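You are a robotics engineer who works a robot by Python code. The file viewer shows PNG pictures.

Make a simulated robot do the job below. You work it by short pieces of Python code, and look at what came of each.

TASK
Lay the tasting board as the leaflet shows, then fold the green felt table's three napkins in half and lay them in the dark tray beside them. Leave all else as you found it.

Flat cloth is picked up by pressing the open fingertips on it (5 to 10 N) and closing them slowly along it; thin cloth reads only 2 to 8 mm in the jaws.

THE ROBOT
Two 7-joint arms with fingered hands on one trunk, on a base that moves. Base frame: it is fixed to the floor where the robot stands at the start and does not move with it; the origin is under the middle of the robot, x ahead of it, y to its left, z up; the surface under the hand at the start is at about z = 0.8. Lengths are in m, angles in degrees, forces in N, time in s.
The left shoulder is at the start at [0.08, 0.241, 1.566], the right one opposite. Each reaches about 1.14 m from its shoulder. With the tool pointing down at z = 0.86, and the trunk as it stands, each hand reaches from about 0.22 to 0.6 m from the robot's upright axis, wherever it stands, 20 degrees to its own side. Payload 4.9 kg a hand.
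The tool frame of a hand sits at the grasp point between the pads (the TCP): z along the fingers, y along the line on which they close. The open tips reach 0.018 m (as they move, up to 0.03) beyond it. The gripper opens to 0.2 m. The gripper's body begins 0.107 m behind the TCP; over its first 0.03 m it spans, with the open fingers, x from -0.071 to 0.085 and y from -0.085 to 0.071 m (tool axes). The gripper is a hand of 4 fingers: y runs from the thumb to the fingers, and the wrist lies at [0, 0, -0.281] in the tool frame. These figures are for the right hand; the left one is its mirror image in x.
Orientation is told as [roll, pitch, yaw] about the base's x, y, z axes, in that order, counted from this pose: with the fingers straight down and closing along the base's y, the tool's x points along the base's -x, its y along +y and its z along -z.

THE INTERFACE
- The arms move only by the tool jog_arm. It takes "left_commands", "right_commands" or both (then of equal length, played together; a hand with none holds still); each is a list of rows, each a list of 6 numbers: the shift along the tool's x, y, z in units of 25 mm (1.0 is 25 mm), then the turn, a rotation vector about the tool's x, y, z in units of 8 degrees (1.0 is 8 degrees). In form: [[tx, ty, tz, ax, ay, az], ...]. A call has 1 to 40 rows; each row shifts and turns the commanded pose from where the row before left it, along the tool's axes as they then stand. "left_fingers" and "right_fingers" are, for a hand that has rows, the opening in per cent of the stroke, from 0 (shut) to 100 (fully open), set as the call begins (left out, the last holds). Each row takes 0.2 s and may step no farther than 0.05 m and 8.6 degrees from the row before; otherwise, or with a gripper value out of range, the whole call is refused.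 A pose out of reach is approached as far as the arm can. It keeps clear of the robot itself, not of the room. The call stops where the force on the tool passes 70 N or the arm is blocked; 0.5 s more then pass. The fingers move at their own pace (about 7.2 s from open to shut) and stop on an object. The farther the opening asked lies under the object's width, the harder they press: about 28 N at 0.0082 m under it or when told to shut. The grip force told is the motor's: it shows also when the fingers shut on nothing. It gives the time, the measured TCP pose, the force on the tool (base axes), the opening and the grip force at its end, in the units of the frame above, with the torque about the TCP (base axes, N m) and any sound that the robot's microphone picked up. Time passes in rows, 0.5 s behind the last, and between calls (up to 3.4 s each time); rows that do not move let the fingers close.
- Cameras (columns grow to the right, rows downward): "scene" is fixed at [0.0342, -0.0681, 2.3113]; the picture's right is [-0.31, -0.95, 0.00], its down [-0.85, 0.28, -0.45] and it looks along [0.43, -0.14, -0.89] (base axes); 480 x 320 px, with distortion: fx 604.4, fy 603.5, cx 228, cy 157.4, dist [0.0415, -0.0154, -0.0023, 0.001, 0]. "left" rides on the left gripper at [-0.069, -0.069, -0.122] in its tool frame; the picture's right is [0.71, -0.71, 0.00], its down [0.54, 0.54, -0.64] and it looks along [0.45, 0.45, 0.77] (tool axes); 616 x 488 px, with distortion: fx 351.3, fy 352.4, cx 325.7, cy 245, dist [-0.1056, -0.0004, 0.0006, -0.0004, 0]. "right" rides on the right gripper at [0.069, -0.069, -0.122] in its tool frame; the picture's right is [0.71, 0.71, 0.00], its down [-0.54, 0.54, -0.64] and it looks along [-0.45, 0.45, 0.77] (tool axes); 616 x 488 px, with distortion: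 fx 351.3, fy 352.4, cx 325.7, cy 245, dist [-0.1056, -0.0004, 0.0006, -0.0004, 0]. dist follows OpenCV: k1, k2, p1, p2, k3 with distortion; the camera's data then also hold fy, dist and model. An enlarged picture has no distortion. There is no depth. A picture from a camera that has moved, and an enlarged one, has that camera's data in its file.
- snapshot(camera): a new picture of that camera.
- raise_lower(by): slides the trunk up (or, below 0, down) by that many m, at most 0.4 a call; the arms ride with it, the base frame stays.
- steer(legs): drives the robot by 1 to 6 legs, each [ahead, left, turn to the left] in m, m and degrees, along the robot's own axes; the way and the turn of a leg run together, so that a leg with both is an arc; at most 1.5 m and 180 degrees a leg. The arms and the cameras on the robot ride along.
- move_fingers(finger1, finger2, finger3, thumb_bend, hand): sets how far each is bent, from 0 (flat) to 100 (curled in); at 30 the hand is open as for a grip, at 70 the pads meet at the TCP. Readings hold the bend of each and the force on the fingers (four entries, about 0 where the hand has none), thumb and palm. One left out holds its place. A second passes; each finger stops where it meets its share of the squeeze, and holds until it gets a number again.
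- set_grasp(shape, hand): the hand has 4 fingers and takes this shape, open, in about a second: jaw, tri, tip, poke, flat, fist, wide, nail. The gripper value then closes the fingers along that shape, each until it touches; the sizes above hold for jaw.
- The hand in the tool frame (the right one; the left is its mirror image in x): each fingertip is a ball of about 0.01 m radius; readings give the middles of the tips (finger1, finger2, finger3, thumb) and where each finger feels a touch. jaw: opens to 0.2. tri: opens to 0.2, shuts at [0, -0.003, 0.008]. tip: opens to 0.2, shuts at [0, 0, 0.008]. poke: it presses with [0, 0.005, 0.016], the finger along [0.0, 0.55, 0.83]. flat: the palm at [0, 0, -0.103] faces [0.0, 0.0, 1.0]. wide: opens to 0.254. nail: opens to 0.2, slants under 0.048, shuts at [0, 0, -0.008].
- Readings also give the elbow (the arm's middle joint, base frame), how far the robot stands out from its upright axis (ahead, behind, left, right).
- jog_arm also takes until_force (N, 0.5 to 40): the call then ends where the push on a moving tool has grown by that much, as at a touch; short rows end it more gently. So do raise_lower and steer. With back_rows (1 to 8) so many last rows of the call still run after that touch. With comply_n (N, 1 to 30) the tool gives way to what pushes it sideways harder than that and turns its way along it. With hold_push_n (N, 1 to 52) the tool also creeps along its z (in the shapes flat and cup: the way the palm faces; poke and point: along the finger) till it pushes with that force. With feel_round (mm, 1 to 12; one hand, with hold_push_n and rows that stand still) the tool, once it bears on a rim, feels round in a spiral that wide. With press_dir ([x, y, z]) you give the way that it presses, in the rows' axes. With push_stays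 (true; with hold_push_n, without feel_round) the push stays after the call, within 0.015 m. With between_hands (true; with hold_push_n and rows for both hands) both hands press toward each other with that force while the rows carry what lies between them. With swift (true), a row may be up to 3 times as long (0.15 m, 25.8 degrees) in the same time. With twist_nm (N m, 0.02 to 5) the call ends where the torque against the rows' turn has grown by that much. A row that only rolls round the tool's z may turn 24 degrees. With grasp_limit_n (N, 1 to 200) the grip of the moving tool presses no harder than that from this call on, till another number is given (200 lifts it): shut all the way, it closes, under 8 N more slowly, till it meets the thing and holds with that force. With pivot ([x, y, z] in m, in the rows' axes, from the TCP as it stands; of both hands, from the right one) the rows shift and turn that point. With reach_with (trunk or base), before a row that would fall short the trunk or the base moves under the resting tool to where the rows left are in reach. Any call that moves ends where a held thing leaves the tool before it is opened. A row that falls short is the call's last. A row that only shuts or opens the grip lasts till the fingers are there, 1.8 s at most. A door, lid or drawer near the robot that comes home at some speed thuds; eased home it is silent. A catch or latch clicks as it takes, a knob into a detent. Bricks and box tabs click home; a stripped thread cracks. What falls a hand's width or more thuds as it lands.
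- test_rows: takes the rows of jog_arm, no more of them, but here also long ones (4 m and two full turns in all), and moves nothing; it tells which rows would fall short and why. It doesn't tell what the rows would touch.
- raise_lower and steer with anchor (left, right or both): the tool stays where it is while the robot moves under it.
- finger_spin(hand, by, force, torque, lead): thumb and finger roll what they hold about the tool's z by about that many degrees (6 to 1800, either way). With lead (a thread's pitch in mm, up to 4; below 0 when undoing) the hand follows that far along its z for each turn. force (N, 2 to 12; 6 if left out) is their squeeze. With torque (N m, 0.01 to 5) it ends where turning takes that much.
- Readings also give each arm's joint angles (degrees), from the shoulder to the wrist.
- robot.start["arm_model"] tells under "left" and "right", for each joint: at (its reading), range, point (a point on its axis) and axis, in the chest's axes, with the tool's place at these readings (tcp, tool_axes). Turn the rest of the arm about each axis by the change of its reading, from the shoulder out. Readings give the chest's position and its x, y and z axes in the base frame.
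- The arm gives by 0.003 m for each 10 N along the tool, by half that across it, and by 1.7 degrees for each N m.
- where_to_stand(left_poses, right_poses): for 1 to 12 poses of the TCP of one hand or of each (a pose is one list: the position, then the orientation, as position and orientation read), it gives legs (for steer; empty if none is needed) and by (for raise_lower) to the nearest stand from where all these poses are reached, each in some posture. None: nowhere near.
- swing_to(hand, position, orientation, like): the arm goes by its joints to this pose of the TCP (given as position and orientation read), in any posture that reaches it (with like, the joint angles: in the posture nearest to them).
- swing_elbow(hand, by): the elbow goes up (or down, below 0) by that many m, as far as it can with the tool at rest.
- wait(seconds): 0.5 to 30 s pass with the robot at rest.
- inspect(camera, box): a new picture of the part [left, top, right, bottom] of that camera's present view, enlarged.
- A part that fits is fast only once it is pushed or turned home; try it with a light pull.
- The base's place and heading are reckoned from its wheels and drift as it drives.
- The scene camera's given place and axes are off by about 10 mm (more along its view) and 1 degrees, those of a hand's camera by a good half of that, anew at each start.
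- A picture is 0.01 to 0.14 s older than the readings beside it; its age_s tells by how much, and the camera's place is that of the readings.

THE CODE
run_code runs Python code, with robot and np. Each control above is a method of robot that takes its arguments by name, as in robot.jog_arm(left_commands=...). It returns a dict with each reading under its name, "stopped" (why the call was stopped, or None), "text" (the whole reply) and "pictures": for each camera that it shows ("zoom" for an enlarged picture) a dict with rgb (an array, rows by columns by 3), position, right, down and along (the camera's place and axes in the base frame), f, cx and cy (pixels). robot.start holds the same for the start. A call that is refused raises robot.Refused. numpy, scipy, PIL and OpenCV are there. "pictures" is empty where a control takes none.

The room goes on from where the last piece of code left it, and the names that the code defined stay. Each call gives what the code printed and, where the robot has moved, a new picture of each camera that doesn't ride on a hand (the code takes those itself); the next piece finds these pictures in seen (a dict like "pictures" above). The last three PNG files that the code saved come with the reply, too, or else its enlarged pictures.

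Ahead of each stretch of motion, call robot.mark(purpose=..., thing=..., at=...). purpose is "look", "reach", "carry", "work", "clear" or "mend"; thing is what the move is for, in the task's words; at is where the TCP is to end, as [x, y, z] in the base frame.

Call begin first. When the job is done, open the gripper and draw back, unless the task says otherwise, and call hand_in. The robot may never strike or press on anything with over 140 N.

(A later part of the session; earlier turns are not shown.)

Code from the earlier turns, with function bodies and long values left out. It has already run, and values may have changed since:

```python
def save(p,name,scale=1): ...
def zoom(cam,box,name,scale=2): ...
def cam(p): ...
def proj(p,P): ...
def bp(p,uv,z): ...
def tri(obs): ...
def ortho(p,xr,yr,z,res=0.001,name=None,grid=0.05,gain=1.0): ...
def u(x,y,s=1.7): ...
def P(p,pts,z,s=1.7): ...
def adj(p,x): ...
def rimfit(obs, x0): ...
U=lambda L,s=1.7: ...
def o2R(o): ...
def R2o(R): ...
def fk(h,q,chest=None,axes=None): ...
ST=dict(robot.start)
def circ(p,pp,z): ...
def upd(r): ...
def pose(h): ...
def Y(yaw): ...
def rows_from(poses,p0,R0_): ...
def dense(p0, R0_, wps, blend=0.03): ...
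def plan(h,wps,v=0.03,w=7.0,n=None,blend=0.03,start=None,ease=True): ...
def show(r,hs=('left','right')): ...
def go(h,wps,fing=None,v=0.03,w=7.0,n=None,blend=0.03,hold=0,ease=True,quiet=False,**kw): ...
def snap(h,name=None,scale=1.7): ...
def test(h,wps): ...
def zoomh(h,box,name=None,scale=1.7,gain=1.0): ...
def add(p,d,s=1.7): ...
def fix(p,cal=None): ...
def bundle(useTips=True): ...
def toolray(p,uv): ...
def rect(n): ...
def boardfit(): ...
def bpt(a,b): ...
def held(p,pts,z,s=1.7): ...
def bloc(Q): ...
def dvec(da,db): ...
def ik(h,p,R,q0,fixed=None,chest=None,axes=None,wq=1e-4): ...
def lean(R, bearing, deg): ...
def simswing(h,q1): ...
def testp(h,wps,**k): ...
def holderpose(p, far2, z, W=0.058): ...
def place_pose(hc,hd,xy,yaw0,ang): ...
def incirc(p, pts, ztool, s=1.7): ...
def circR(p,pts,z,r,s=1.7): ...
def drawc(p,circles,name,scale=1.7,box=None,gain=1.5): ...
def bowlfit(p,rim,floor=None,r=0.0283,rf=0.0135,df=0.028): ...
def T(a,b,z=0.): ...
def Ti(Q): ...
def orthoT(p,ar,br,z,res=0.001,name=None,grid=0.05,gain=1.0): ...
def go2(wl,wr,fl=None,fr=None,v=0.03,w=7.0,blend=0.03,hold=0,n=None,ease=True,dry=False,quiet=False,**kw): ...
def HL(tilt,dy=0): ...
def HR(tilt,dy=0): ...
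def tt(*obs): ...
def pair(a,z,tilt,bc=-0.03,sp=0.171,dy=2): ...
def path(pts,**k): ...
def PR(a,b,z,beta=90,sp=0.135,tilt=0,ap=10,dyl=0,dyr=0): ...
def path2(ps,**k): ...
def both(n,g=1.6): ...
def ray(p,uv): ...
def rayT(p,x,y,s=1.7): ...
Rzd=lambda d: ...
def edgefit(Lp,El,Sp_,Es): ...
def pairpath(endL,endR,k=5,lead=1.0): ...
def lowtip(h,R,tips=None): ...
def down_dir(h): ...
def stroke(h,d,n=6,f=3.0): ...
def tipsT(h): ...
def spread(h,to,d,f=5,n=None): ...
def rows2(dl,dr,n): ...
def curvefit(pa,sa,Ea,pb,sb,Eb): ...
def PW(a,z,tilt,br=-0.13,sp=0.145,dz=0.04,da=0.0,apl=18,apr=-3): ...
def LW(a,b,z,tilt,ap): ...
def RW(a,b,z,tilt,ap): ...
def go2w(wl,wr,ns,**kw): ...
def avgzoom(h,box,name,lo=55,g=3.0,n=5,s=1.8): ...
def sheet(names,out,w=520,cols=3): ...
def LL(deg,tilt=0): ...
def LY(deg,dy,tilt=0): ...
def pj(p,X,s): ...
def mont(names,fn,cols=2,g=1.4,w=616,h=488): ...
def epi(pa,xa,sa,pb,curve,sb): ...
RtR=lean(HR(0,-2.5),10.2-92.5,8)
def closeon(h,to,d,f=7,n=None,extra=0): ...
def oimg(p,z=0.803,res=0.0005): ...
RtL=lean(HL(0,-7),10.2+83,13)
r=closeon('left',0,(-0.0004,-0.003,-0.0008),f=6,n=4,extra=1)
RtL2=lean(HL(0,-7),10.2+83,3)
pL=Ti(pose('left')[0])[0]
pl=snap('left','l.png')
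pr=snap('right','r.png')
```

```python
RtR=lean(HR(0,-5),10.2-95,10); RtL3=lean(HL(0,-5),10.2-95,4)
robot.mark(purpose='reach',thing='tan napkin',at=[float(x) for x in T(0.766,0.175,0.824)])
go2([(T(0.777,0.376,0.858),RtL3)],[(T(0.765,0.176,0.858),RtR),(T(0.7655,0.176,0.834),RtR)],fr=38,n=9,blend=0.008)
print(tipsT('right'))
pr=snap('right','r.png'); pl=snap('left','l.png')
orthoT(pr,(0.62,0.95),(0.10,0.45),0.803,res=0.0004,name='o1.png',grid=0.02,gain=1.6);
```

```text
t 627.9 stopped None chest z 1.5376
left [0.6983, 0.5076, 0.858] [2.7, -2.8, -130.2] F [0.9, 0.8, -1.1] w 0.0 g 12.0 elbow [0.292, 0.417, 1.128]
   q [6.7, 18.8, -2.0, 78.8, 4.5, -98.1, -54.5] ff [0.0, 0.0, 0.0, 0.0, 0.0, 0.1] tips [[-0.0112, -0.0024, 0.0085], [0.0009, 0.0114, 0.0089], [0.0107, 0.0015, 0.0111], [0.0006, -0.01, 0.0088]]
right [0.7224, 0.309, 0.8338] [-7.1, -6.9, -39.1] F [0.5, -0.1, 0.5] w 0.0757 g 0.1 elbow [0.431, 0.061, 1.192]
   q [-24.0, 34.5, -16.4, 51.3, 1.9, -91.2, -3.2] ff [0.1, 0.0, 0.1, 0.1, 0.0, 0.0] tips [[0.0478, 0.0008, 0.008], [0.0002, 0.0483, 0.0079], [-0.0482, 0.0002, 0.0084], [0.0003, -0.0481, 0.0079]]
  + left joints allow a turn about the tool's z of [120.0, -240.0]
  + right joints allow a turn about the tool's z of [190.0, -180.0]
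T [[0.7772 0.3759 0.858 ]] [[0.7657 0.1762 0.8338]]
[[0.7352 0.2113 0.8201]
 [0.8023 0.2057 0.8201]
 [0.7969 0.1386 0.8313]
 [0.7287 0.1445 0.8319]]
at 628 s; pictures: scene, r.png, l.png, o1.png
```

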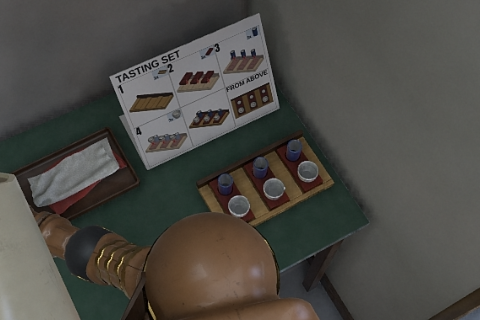

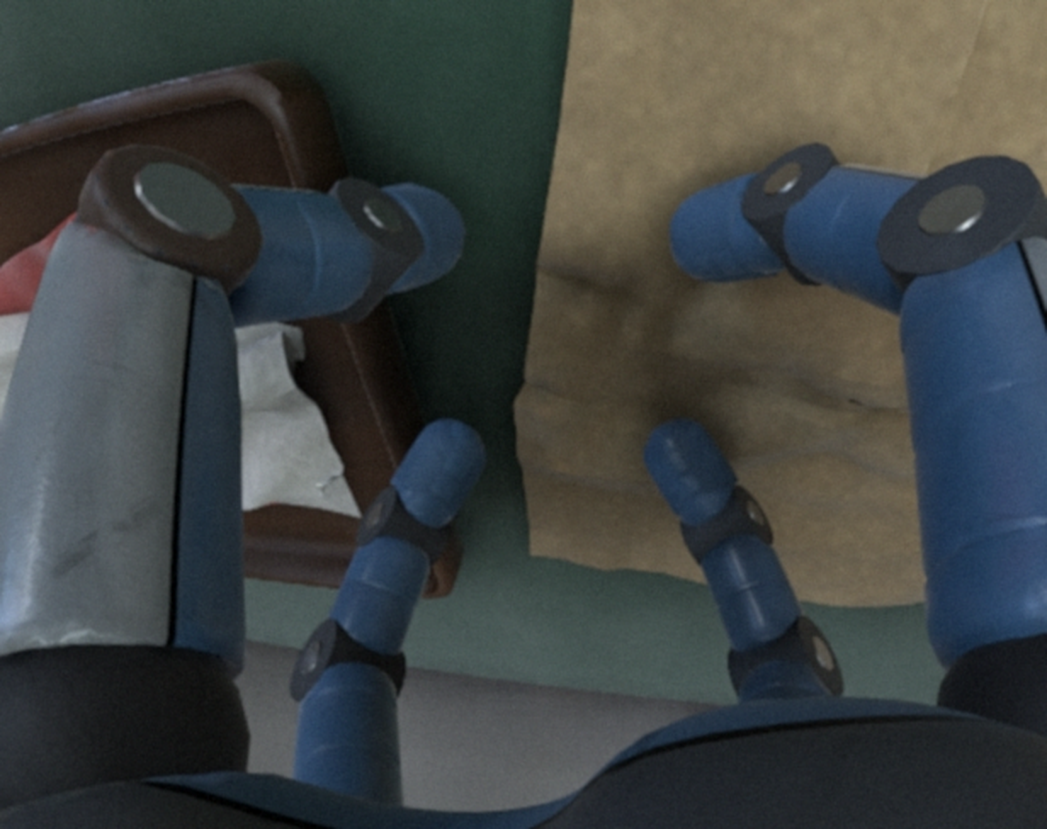

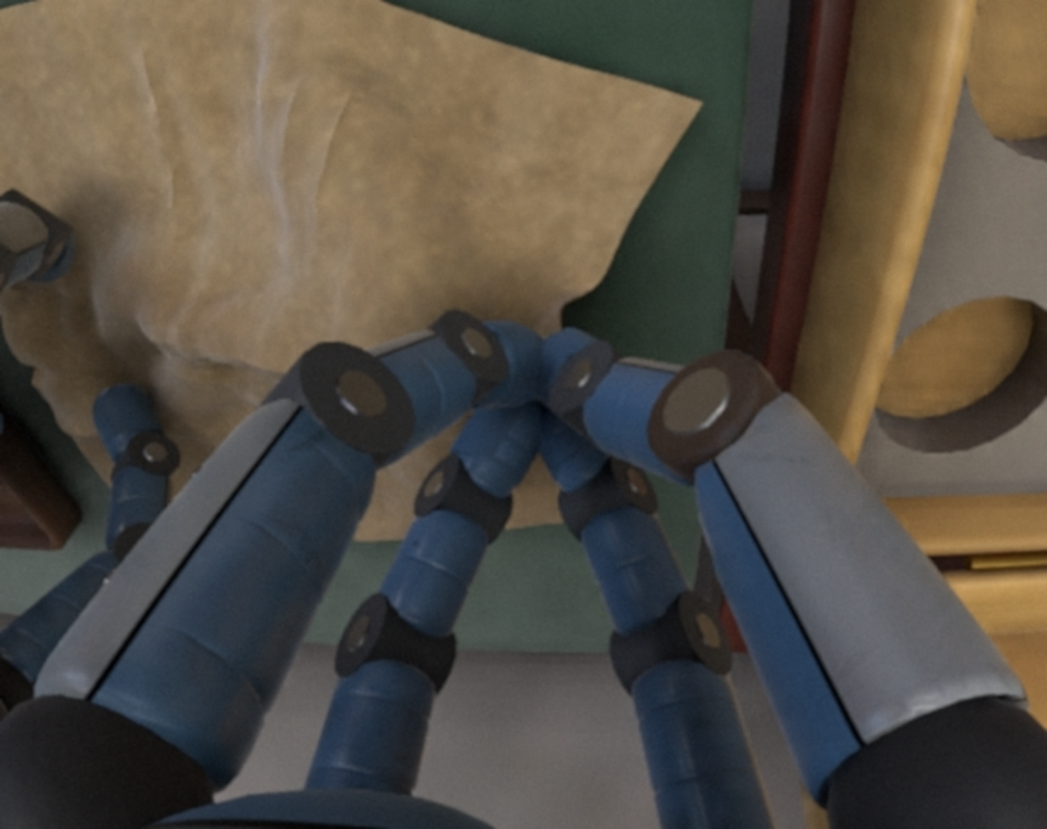

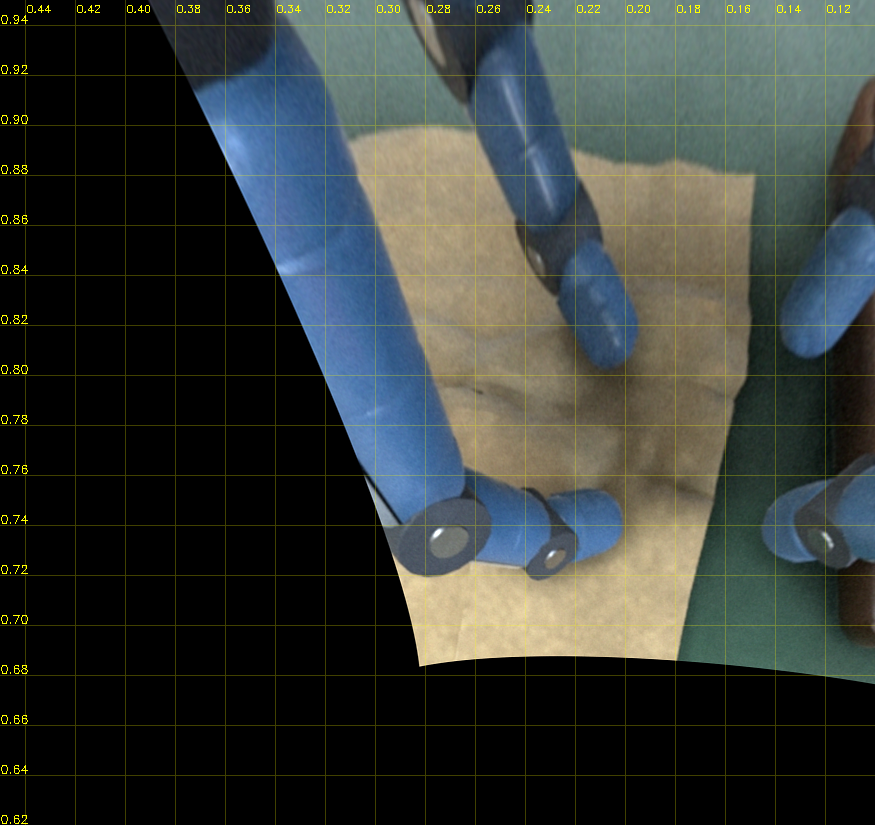

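```python
robot.mark(purpose='work',thing='tan napkin',at=[float(x) for x in T(0.768,0.197,0.82)])
go('right',[(T(0.766,0.180,0.829),RtR),(T(0.766,0.180,0.820),RtR)],v=0.003,blend=0.002,ease=False,until_force=6,quiet=True)
print(ST['stopped'],tipsT('right'),ST['right_ft_force'])
r=upd(robot.jog_arm(right_commands=[[0.]*6]*2,hold_push_n=7,press_dir=down_dir('right')))
print(tipsT('right'),ST['right_ft_force'],r.get('right_touch'))
r=closeon('right',22,(0.0006,0.008,-0.002)); print(r.get('right_touch'))
pr=snap('right','r.png'); pl=snap('left','l.png')
orthoT(pr,(0.62,0.95),(0.10,0.45),0.803,res=0.0004,name='o1.png',grid=0.02,gain=1.6);
```

```text
stopped in row 5 (right hand): the force on the tool changed by as much as was asked; the commanded pose now lies on the row's line, as far along as the tool got [[0.7364 0.2148 0.812 ]
 [0.8033 0.2099 0.8115]
 [0.7974 0.1428 0.8226]
 [0.7293 0.1492 0.8232]] [0.6, -0.3, 0.8]
[[0.7364 0.2155 0.8115]
 [0.8028 0.2095 0.8109]
 [0.7975 0.1435 0.8221]
 [0.7293 0.1499 0.8224]] [-0.8, -0.2, 7.5] [[0.0462, 0.0055, 0.0184], [0.0044, 0.0443, 0.019], None, None]
right None [-0.5, -3.8, 8.5] 0.0432 0.0 [[0.7669 0.1881 0.8193]]
[[0.7518 0.2063 0.8113]
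 [0.7861 0.2026 0.8113]
 [0.7871 0.1623 0.8157]
 [0.7429 0.1673 0.8153]]
[[0.0213, 0.0049, 0.0162], [0.0059, 0.0219, 0.0155], None, None]
at 632 s; pictures: scene, r.png, l.png, o1.png
```

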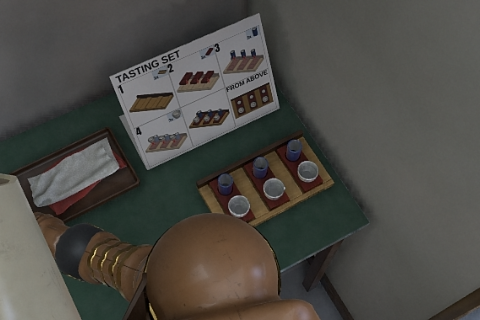

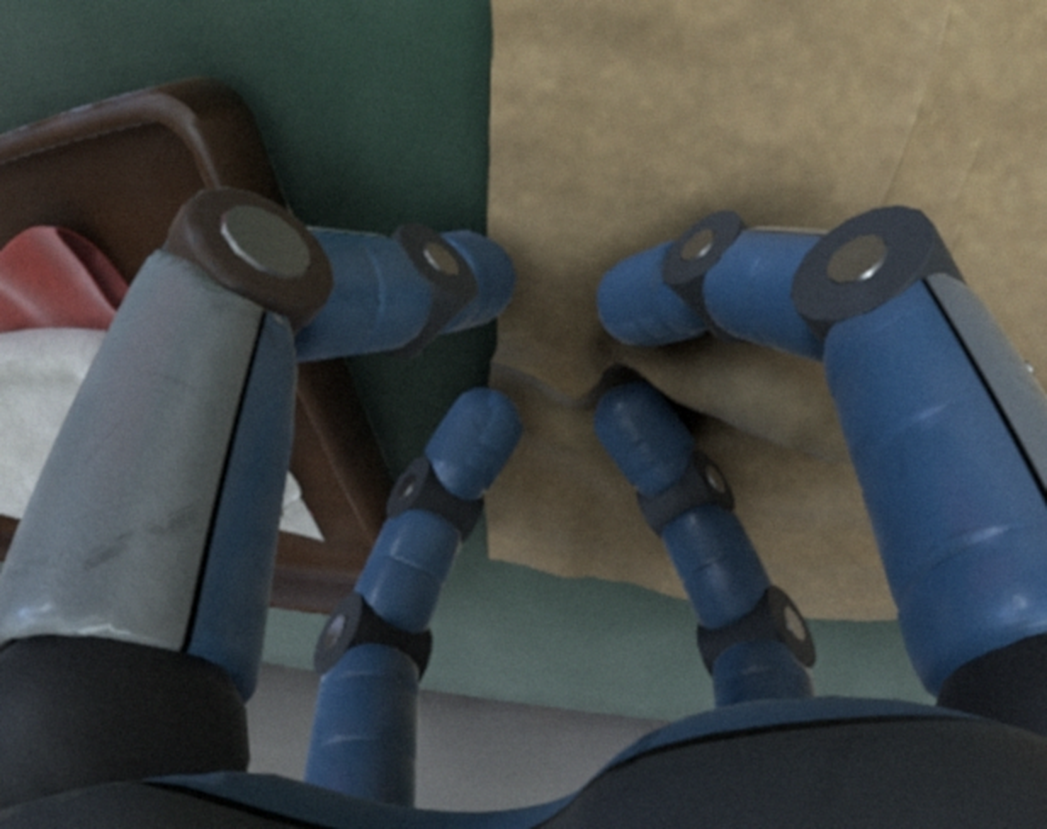

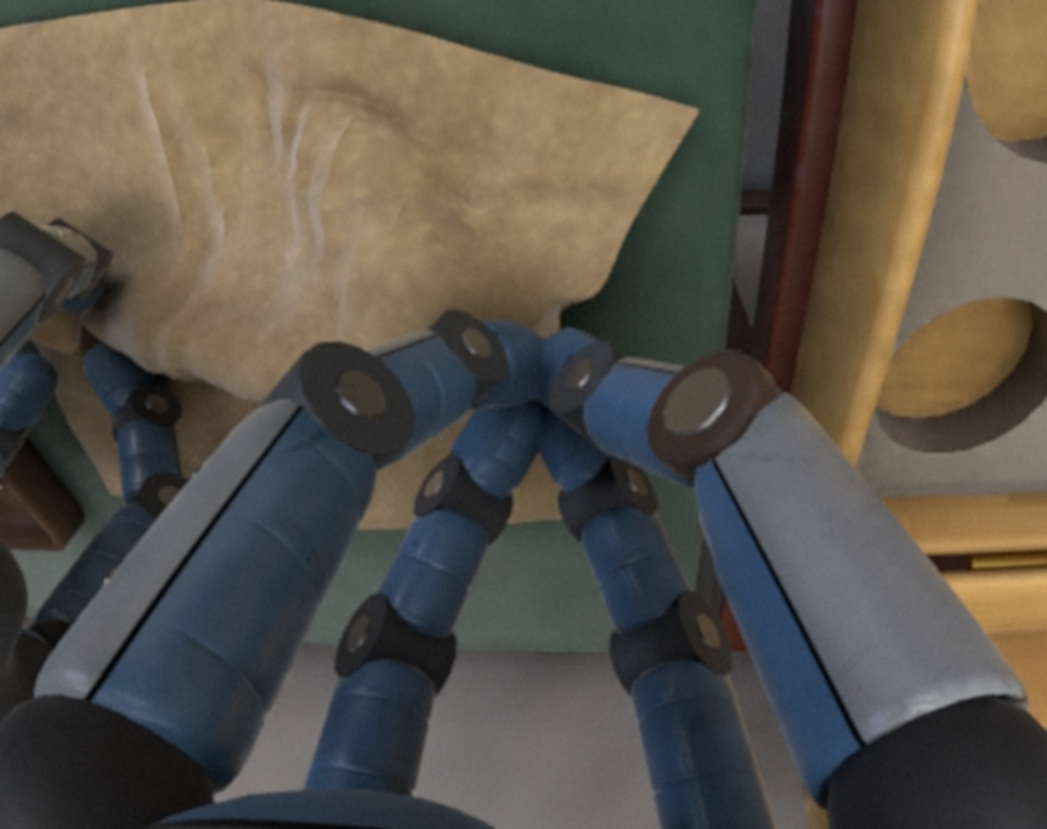

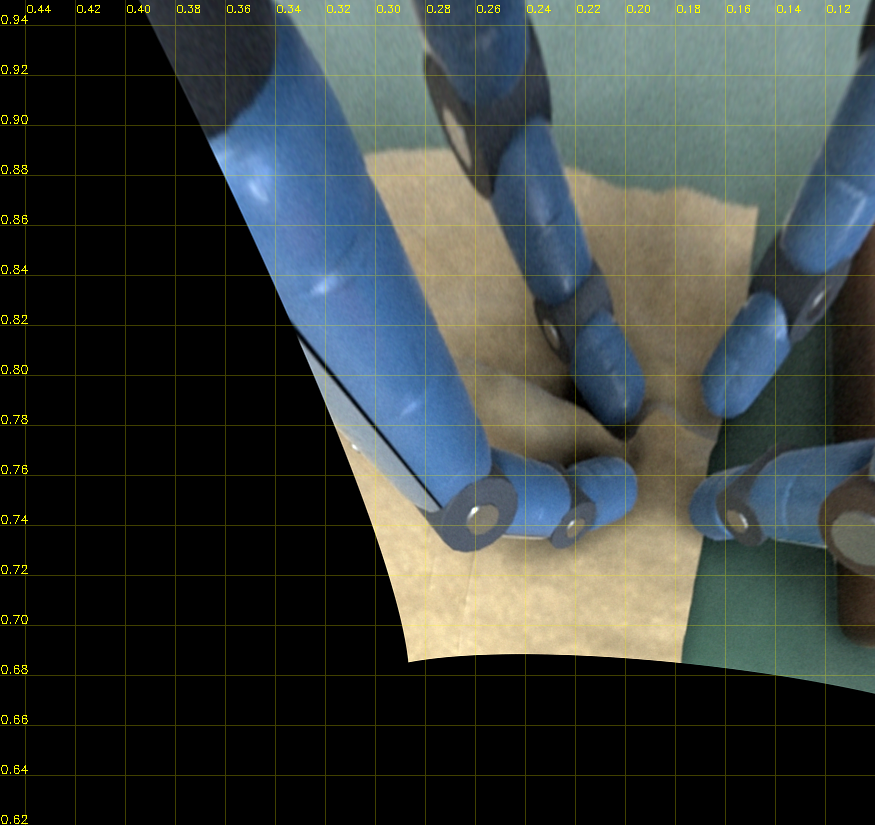

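```python
r=closeon('right',0,(0.0008,0.012,-0.0026),f=7,n=8,extra=2); print(r.get('right_touch'))
z0=avgzoom('right',[220,130,420,288],'z0.png',lo=10,g=2.4,n=1,s=1.8)
pR=Ti(pose('right')[0])[0]
robot.mark(purpose='carry',thing='tan napkin',at=[float(x) for x in T(0.745,-0.115,0.84)])
RtR2=HR(0,-3); RtL4=HL(0,-3)
go2([(T(0.777,0.376,0.862),RtL3),(T(0.777,0.374,0.885),RtL4)],[(T(pR[0],pR[1],0.838),RtR),(T(0.768,0.196,0.885),RtR2)],v=0.012,blend=0.01)
pr=snap('right','r.png'); pl=snap('left','l.png')
```

```text
right None [-1.9, -0.2, 5.3] 0.0018 27.9 [[0.7679 0.2015 0.8214]]
[[0.7616 0.2039 0.8115]
 [0.7782 0.2096 0.8129]
 [0.7752 0.1927 0.8143]
 [0.7582 0.1915 0.8146]]
None
t 637.2 stopped None chest z 1.5376
left [0.6979, 0.5053, 0.8855] [0.0, 0.1, -127.6] F [0.4, -0.2, -1.0] w 0.0 g 12.4 elbow [0.29, 0.412, 1.127]
   q [5.5, 18.5, -3.0, 83.2, 0.9, -101.3, -50.2] ff [0.0, 0.1, 0.0, 0.0, 0.0, 0.0] tips [[-0.0112, -0.0024, 0.0085], [0.0009, 0.0114, 0.0089], [0.0107, 0.0015, 0.0111], [0.0006, -0.01, 0.0088]]
right [0.7211, 0.3273, 0.8833] [-0.1, 0.0, -37.8] F [-1.4, 1.1, -2.4] w 0.0016 g 12.8 elbow [0.418, 0.038, 1.173]
   q [-21.8, 30.5, -13.9, 65.1, 6.9, -94.7, -7.6] ff [0.0, 0.1, 0.0, 0.0, 0.0, 0.1] tips [[0.0076, -0.0019, 0.0086], [0.0002, 0.0131, 0.0084], [-0.0108, 0.0011, 0.0079], [0.0004, -0.0132, 0.0101]]
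  + left joints allow a turn about the tool's z of [130.0, -270.0]
  + right joints allow a turn about the tool's z of [190.0, -180.0]
T [[0.7764 0.3737 0.8855]] [[0.7677 0.1944 0.8833]]
at 637 s; pictures: scene, z0.png, r.png, l.png
```

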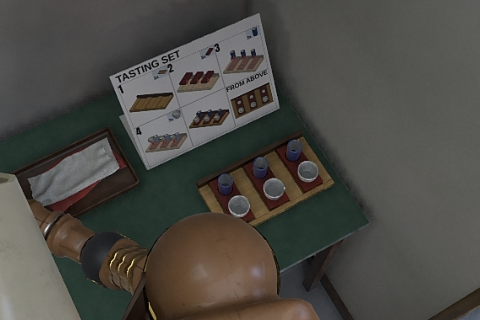

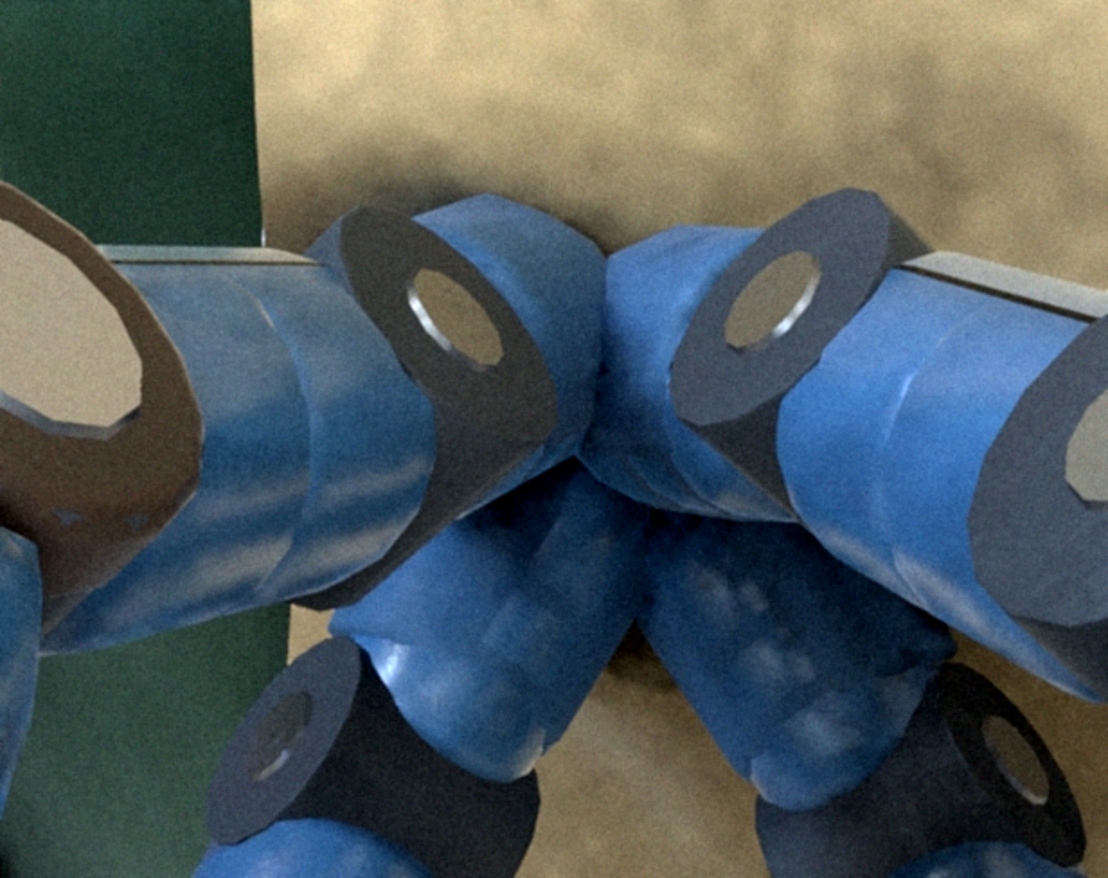

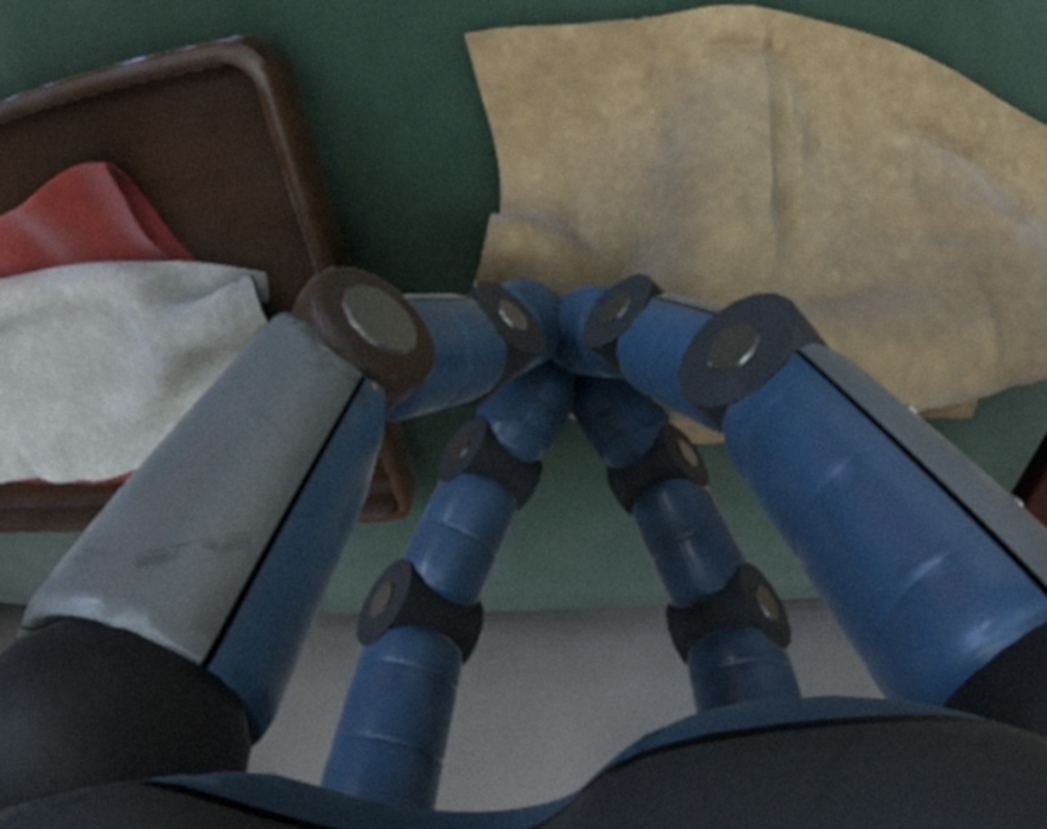

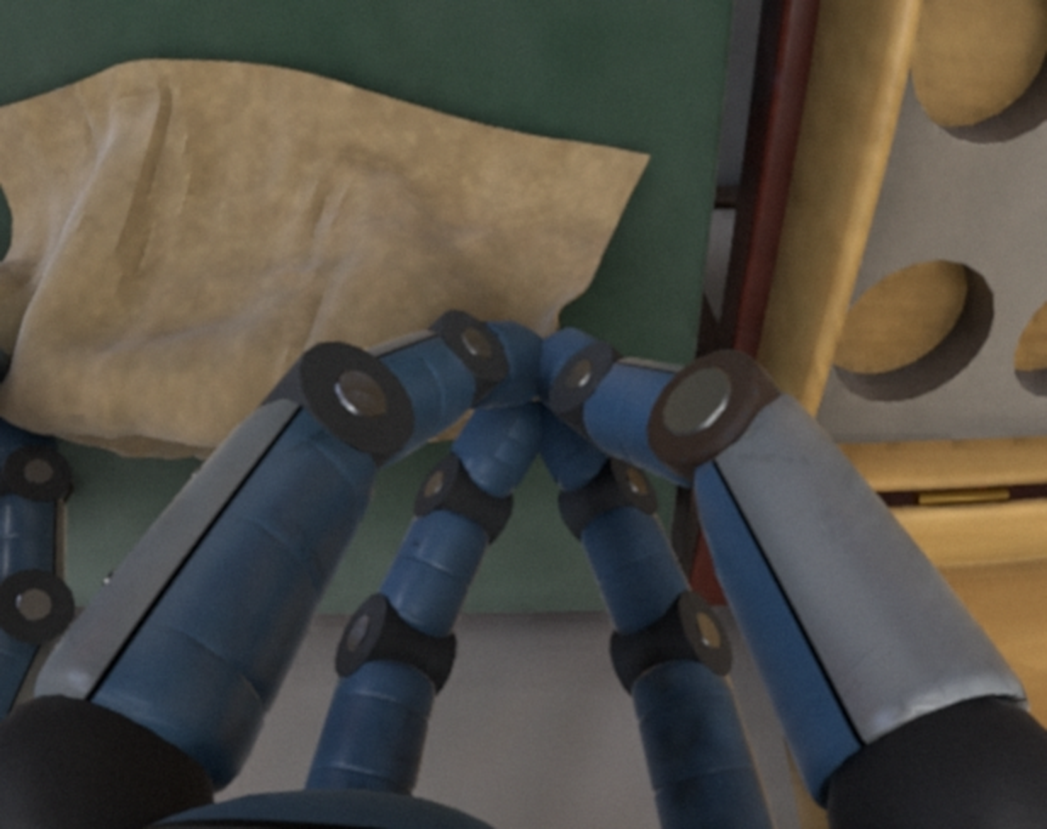

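```python
wl=[(T(0.777,0.376,0.965),HL(6,-2)),(T(0.86,0.16,0.975),HL(20,0)),(T(0.905,0.072,0.965),HL(26,1))]
wr=[(T(0.770,0.191,0.965),HR(6,-2)),(T(0.86,-0.025,0.975),HR(20,0)),(T(0.909,-0.113,0.965),HR(26,1))]
print(go2(wl,wr,v=0.022,blend=0.04,dry=True))
go2(wl,wr,v=0.022,blend=0.04,hold=2)
pr=snap('right','r.png'); pl=snap('left','l.png')
z2=avgzoom('scene',[0,100,130,230],'z2.png',lo=10,g=1.6,n=3,s=2.2)
```

```text
(21, ['every row is in reach'])
t 642.9 stopped None chest z 1.5376
left [0.8776, 0.2309, 0.964] [19.1, 17.5, -120.8] F [0.1, 0.4, -0.9] w 0.0 g 12.2 elbow [0.36, 0.331, 1.162]
   q [-16.0, 28.1, -12.0, 76.2, -6.2, -80.6, -16.4] ff [0.0, 0.0, 0.1, 0.1, 0.1, 0.1] tips [[-0.0112, -0.0024, 0.0085], [0.0009, 0.0114, 0.0089], [0.0111, 0.0013, 0.0107], [0.0001, -0.0103, 0.0105]]
right [0.9142, 0.0503, 0.9645] [18.9, -18.4, -37.0] F [0.8, 0.1, -2.6] w 0.0014 g 12.7 elbow [0.396, -0.082, 1.134]
   q [4.1, 20.8, -9.4, 87.1, 0.9, -81.3, -40.3] ff [0.1, 0.0, 0.0, 0.0, 0.0, 0.0] tips [[0.0076, -0.0019, 0.0086], [0.0002, 0.0131, 0.0084], [-0.0097, 0.0002, 0.0066], [0.0004, -0.0132, 0.0101]]
  + left_mean force [-0.03, 0.91, -0.16]
  + right_mean force [-1.5, 0.77, -2.43]
  + left joints allow a turn about the tool's z of [220.0, -250.0]
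  + right joints allow a turn about the tool's z of [310.0, -140.0]
T [[0.9046 0.0718 0.964 ]] [[ 0.9087 -0.1124  0.9645]]
at 643 s; pictures: scene, r.png, l.png, z2.png
```

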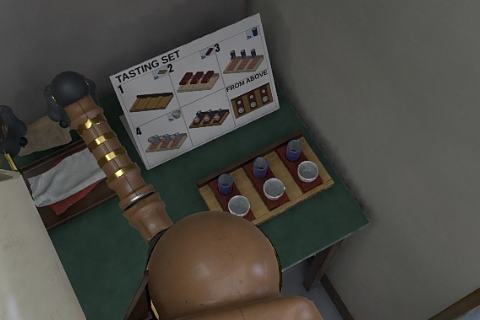

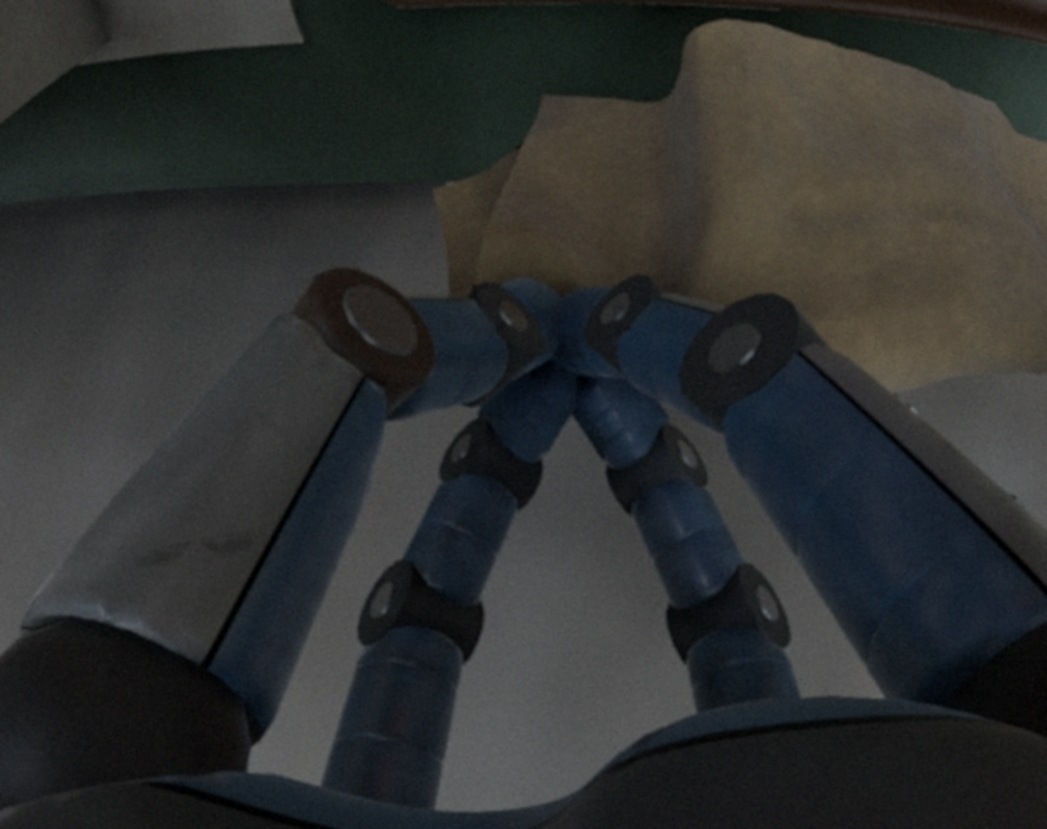

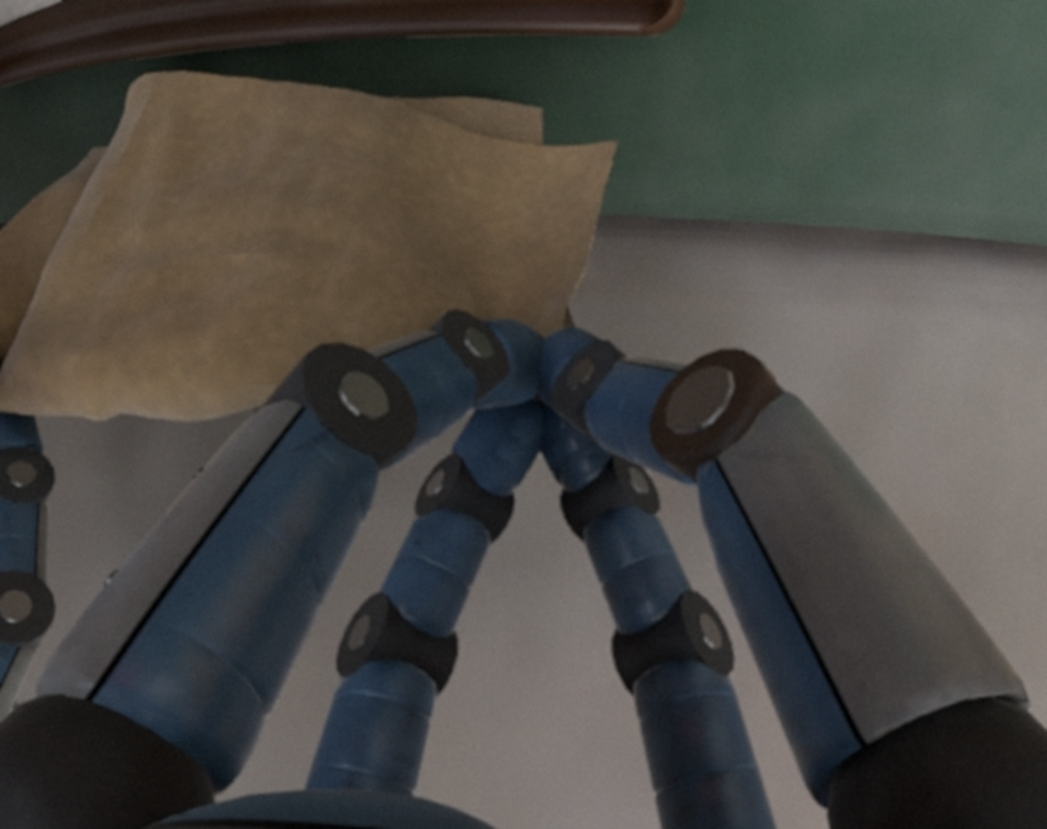

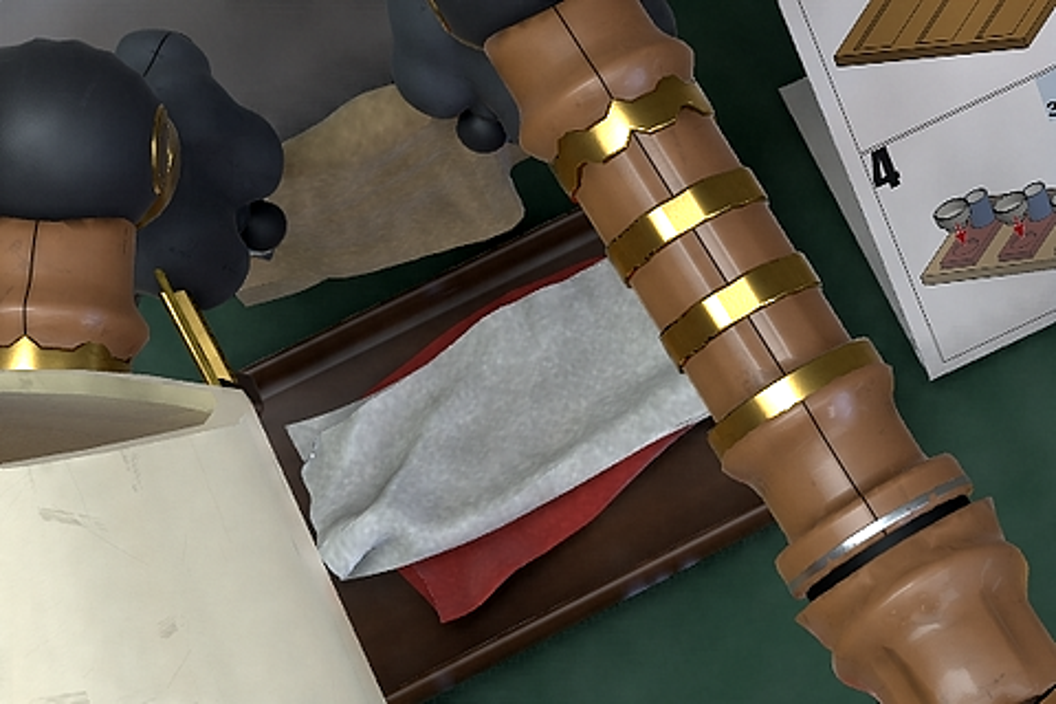

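```python
print('near-right',tt((pr,(542,96),1.7),(pl,(93,148),1.7)))
print('bulge',tt((pr,(725,18),1.7),(pl,(145,73),1.7)),tt((pl,(145,73),1.7),(z2,(522,215),2.2)))
print('left c1',tt((pl,(542,108),1.7),(z2,(247,306),2.2)))
print('mid',tt((pr,(995,103),1.7),(pl,(395,98),1.7)))
def ray_at(p,xy,s,axis,val):
    q=fix(p); A=Ti(np.array(q['position']))[0]; B=Ti(P(q,[xy],0.8,s))[0]; t=(val-A[axis])/(B[axis]-A[axis]); return (A+t*(B-A)).round(4)
def ray_dist(p,xy,s,c,L):
    q=fix(p); A=Ti(np.array(q['position']))[0]; B=Ti(P(q,[xy],0.8,s))[0]; d=(B-A)/np.linalg.norm(B-A)
    ts=np.linspace(0.12,0.4,600); X=A+ts[:,None]*d; e=np.abs(np.linalg.norm(X-c,axis=1)-L); return X[e.argmin()].round(4)
cL=Ti(pose('left')[0])[0]; cR=Ti(pose('right')[0])[0]
print('left c2',ray_dist(pl,(617,142),1.7,cL,0.125),'left c1',ray_dist(pl,(542,108),1.7,cL,0.125))
print('far-right',ray_dist(pr,(433,188),1.7,cR,0.13),'near-right',ray_dist(pr,(542,96),1.7,cR,0.13))
z1=avgzoom('right',[220,20,440,194],'z1.png',lo=10,g=3.2,n=4,s=1.8)
z3=avgzoom('left',[220,30,420,188],'z3.png',lo=10,g=2.6,n=4,s=1.8)
```

```text
near-right (array([ 0.9259, -0.1196,  0.8323]), np.float64(0.0014))
bulge (array([ 0.8812, -0.0626,  0.8504]), np.float64(0.0016)) (array([ 0.8886, -0.0689,  0.8429]), np.float64(0.0036))
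left c1 (array([0.9221, 0.0725, 0.8205]), np.float64(0.0023))
mid (array([0.8847, 0.0264, 0.8701]), np.float64(0.0044))
left c2 [0.9172 0.0995 0.8427] left c1 [0.906  0.071  0.8391]
far-right [ 0.9544 -0.1634  0.8541] near-right [ 0.9252 -0.1195  0.8356]
at 643 s; pictures: z1.png, z3.png
```

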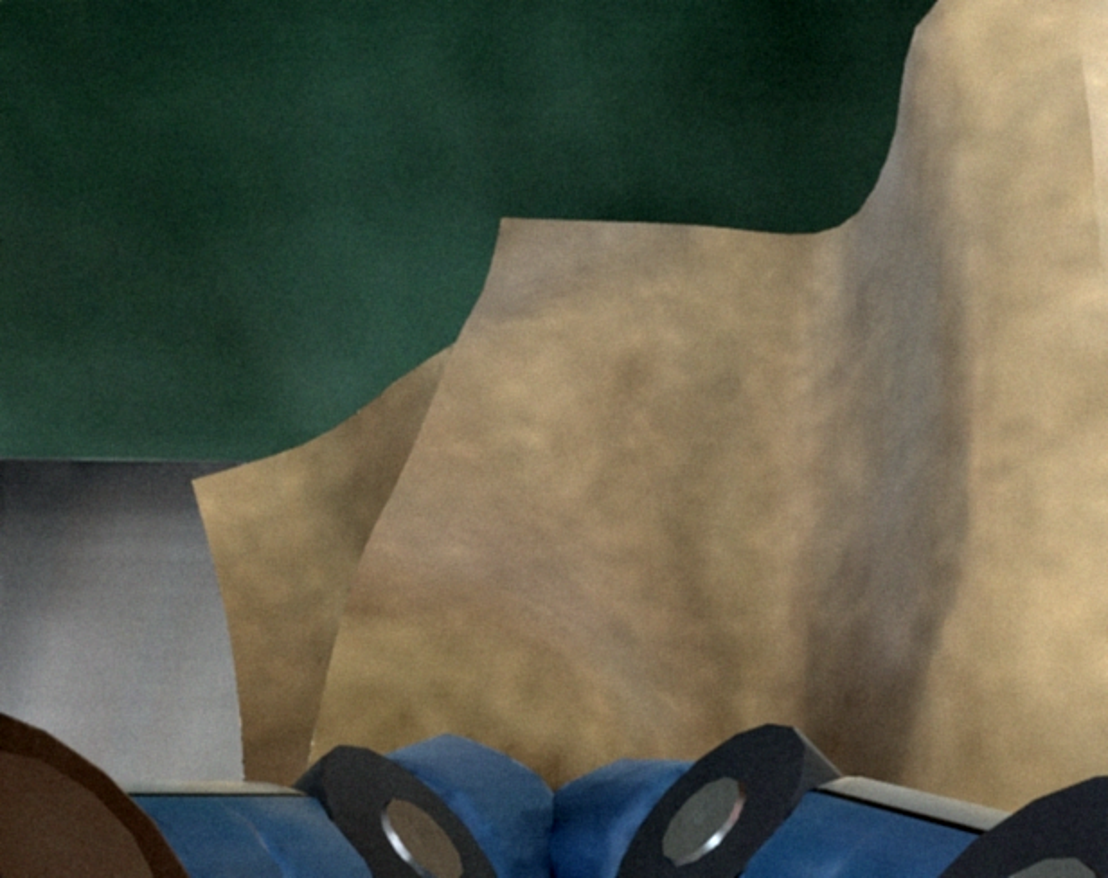

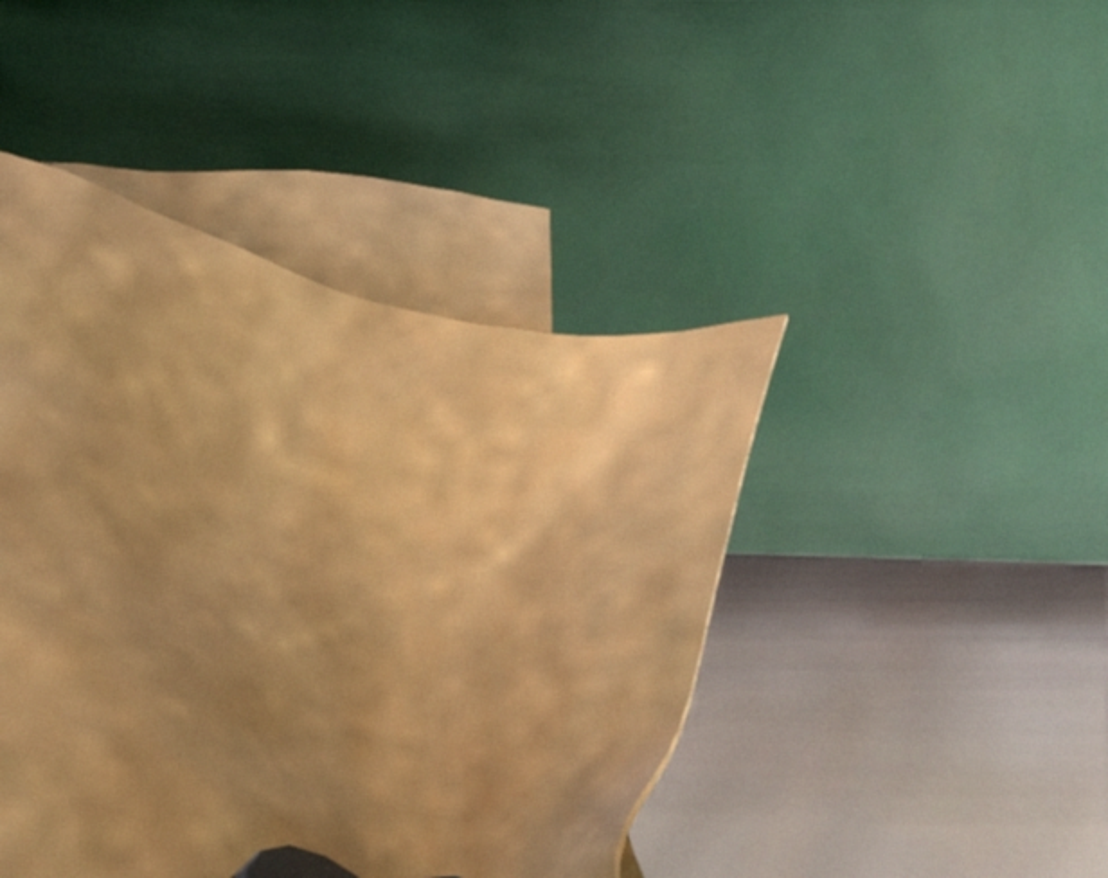

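```python
def W(seq,bl=0.072,br=-0.114,da=0.004):
    return [(T(a,bl,z),HL(t,1)) for a,z,t in seq],[(T(a+da,br,z),HR(t,1)) for a,z,t in seq]
wl,wr=W([(0.942,0.960,30),(0.934,0.936,31),(0.908,0.914,31),(0.845,0.900,30)])
print(go2(wl,wr,v=0.012,blend=0.012,dry=True))
go2(wl,wr,v=0.012,blend=0.012)
pr=snap('right'); pl=snap('left')
save(dict(rgb=np.clip(pr['rgb']*1.8,0,255)),'r.png',1.7); save(dict(rgb=np.clip(pl['rgb']*1.5,0,255)),'l.png',1.7)
z2=avgzoom('scene',[0,100,130,230],'z2.png',lo=10,g=1.6,n=3,s=2.2)
```

```text
(15, ['every row is in reach'])
t 646.7 stopped None chest z 1.5376
left [0.8195, 0.2211, 0.8993] [22.9, 20.4, -119.6] F [0.1, 0.9, -1.1] w 0.0 g 13.1 elbow [0.285, 0.336, 1.123]
   q [-16.5, 17.4, -13.7, 81.8, -11.3, -72.2, -12.5] ff [0.0, 0.0, 0.0, 0.1, 0.1, 0.0] tips [[-0.0112, -0.0024, 0.0085], [0.0009, 0.0114, 0.0089], [0.0105, 0.0005, 0.0095], [0.0001, -0.0103, 0.0105]]
right [0.8557, 0.0384, 0.9] [22.0, -21.2, -38.0] F [-0.9, 1.0, -2.7] w 0.0013 g 13.0 elbow [0.313, -0.092, 1.103]
   q [4.9, 9.5, -9.5, 92.2, -1.1, -71.2, -41.0] ff [0.0, 0.0, 0.0, 0.0, 0.0, 0.0] tips [[0.0076, -0.0019, 0.0086], [0.0002, 0.0131, 0.0084], [-0.0097, 0.0002, 0.0066], [0.0004, -0.0132, 0.0101]]
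  + left joints allow a turn about the tool's z of [170.0, -190.0]
  + right joints allow a turn about the tool's z of [220.0, -130.0]
T [[0.8457 0.0725 0.8993]] [[ 0.849  -0.1137  0.9   ]]
at 647 s; pictures: scene, r.png, l.png, z2.png
```

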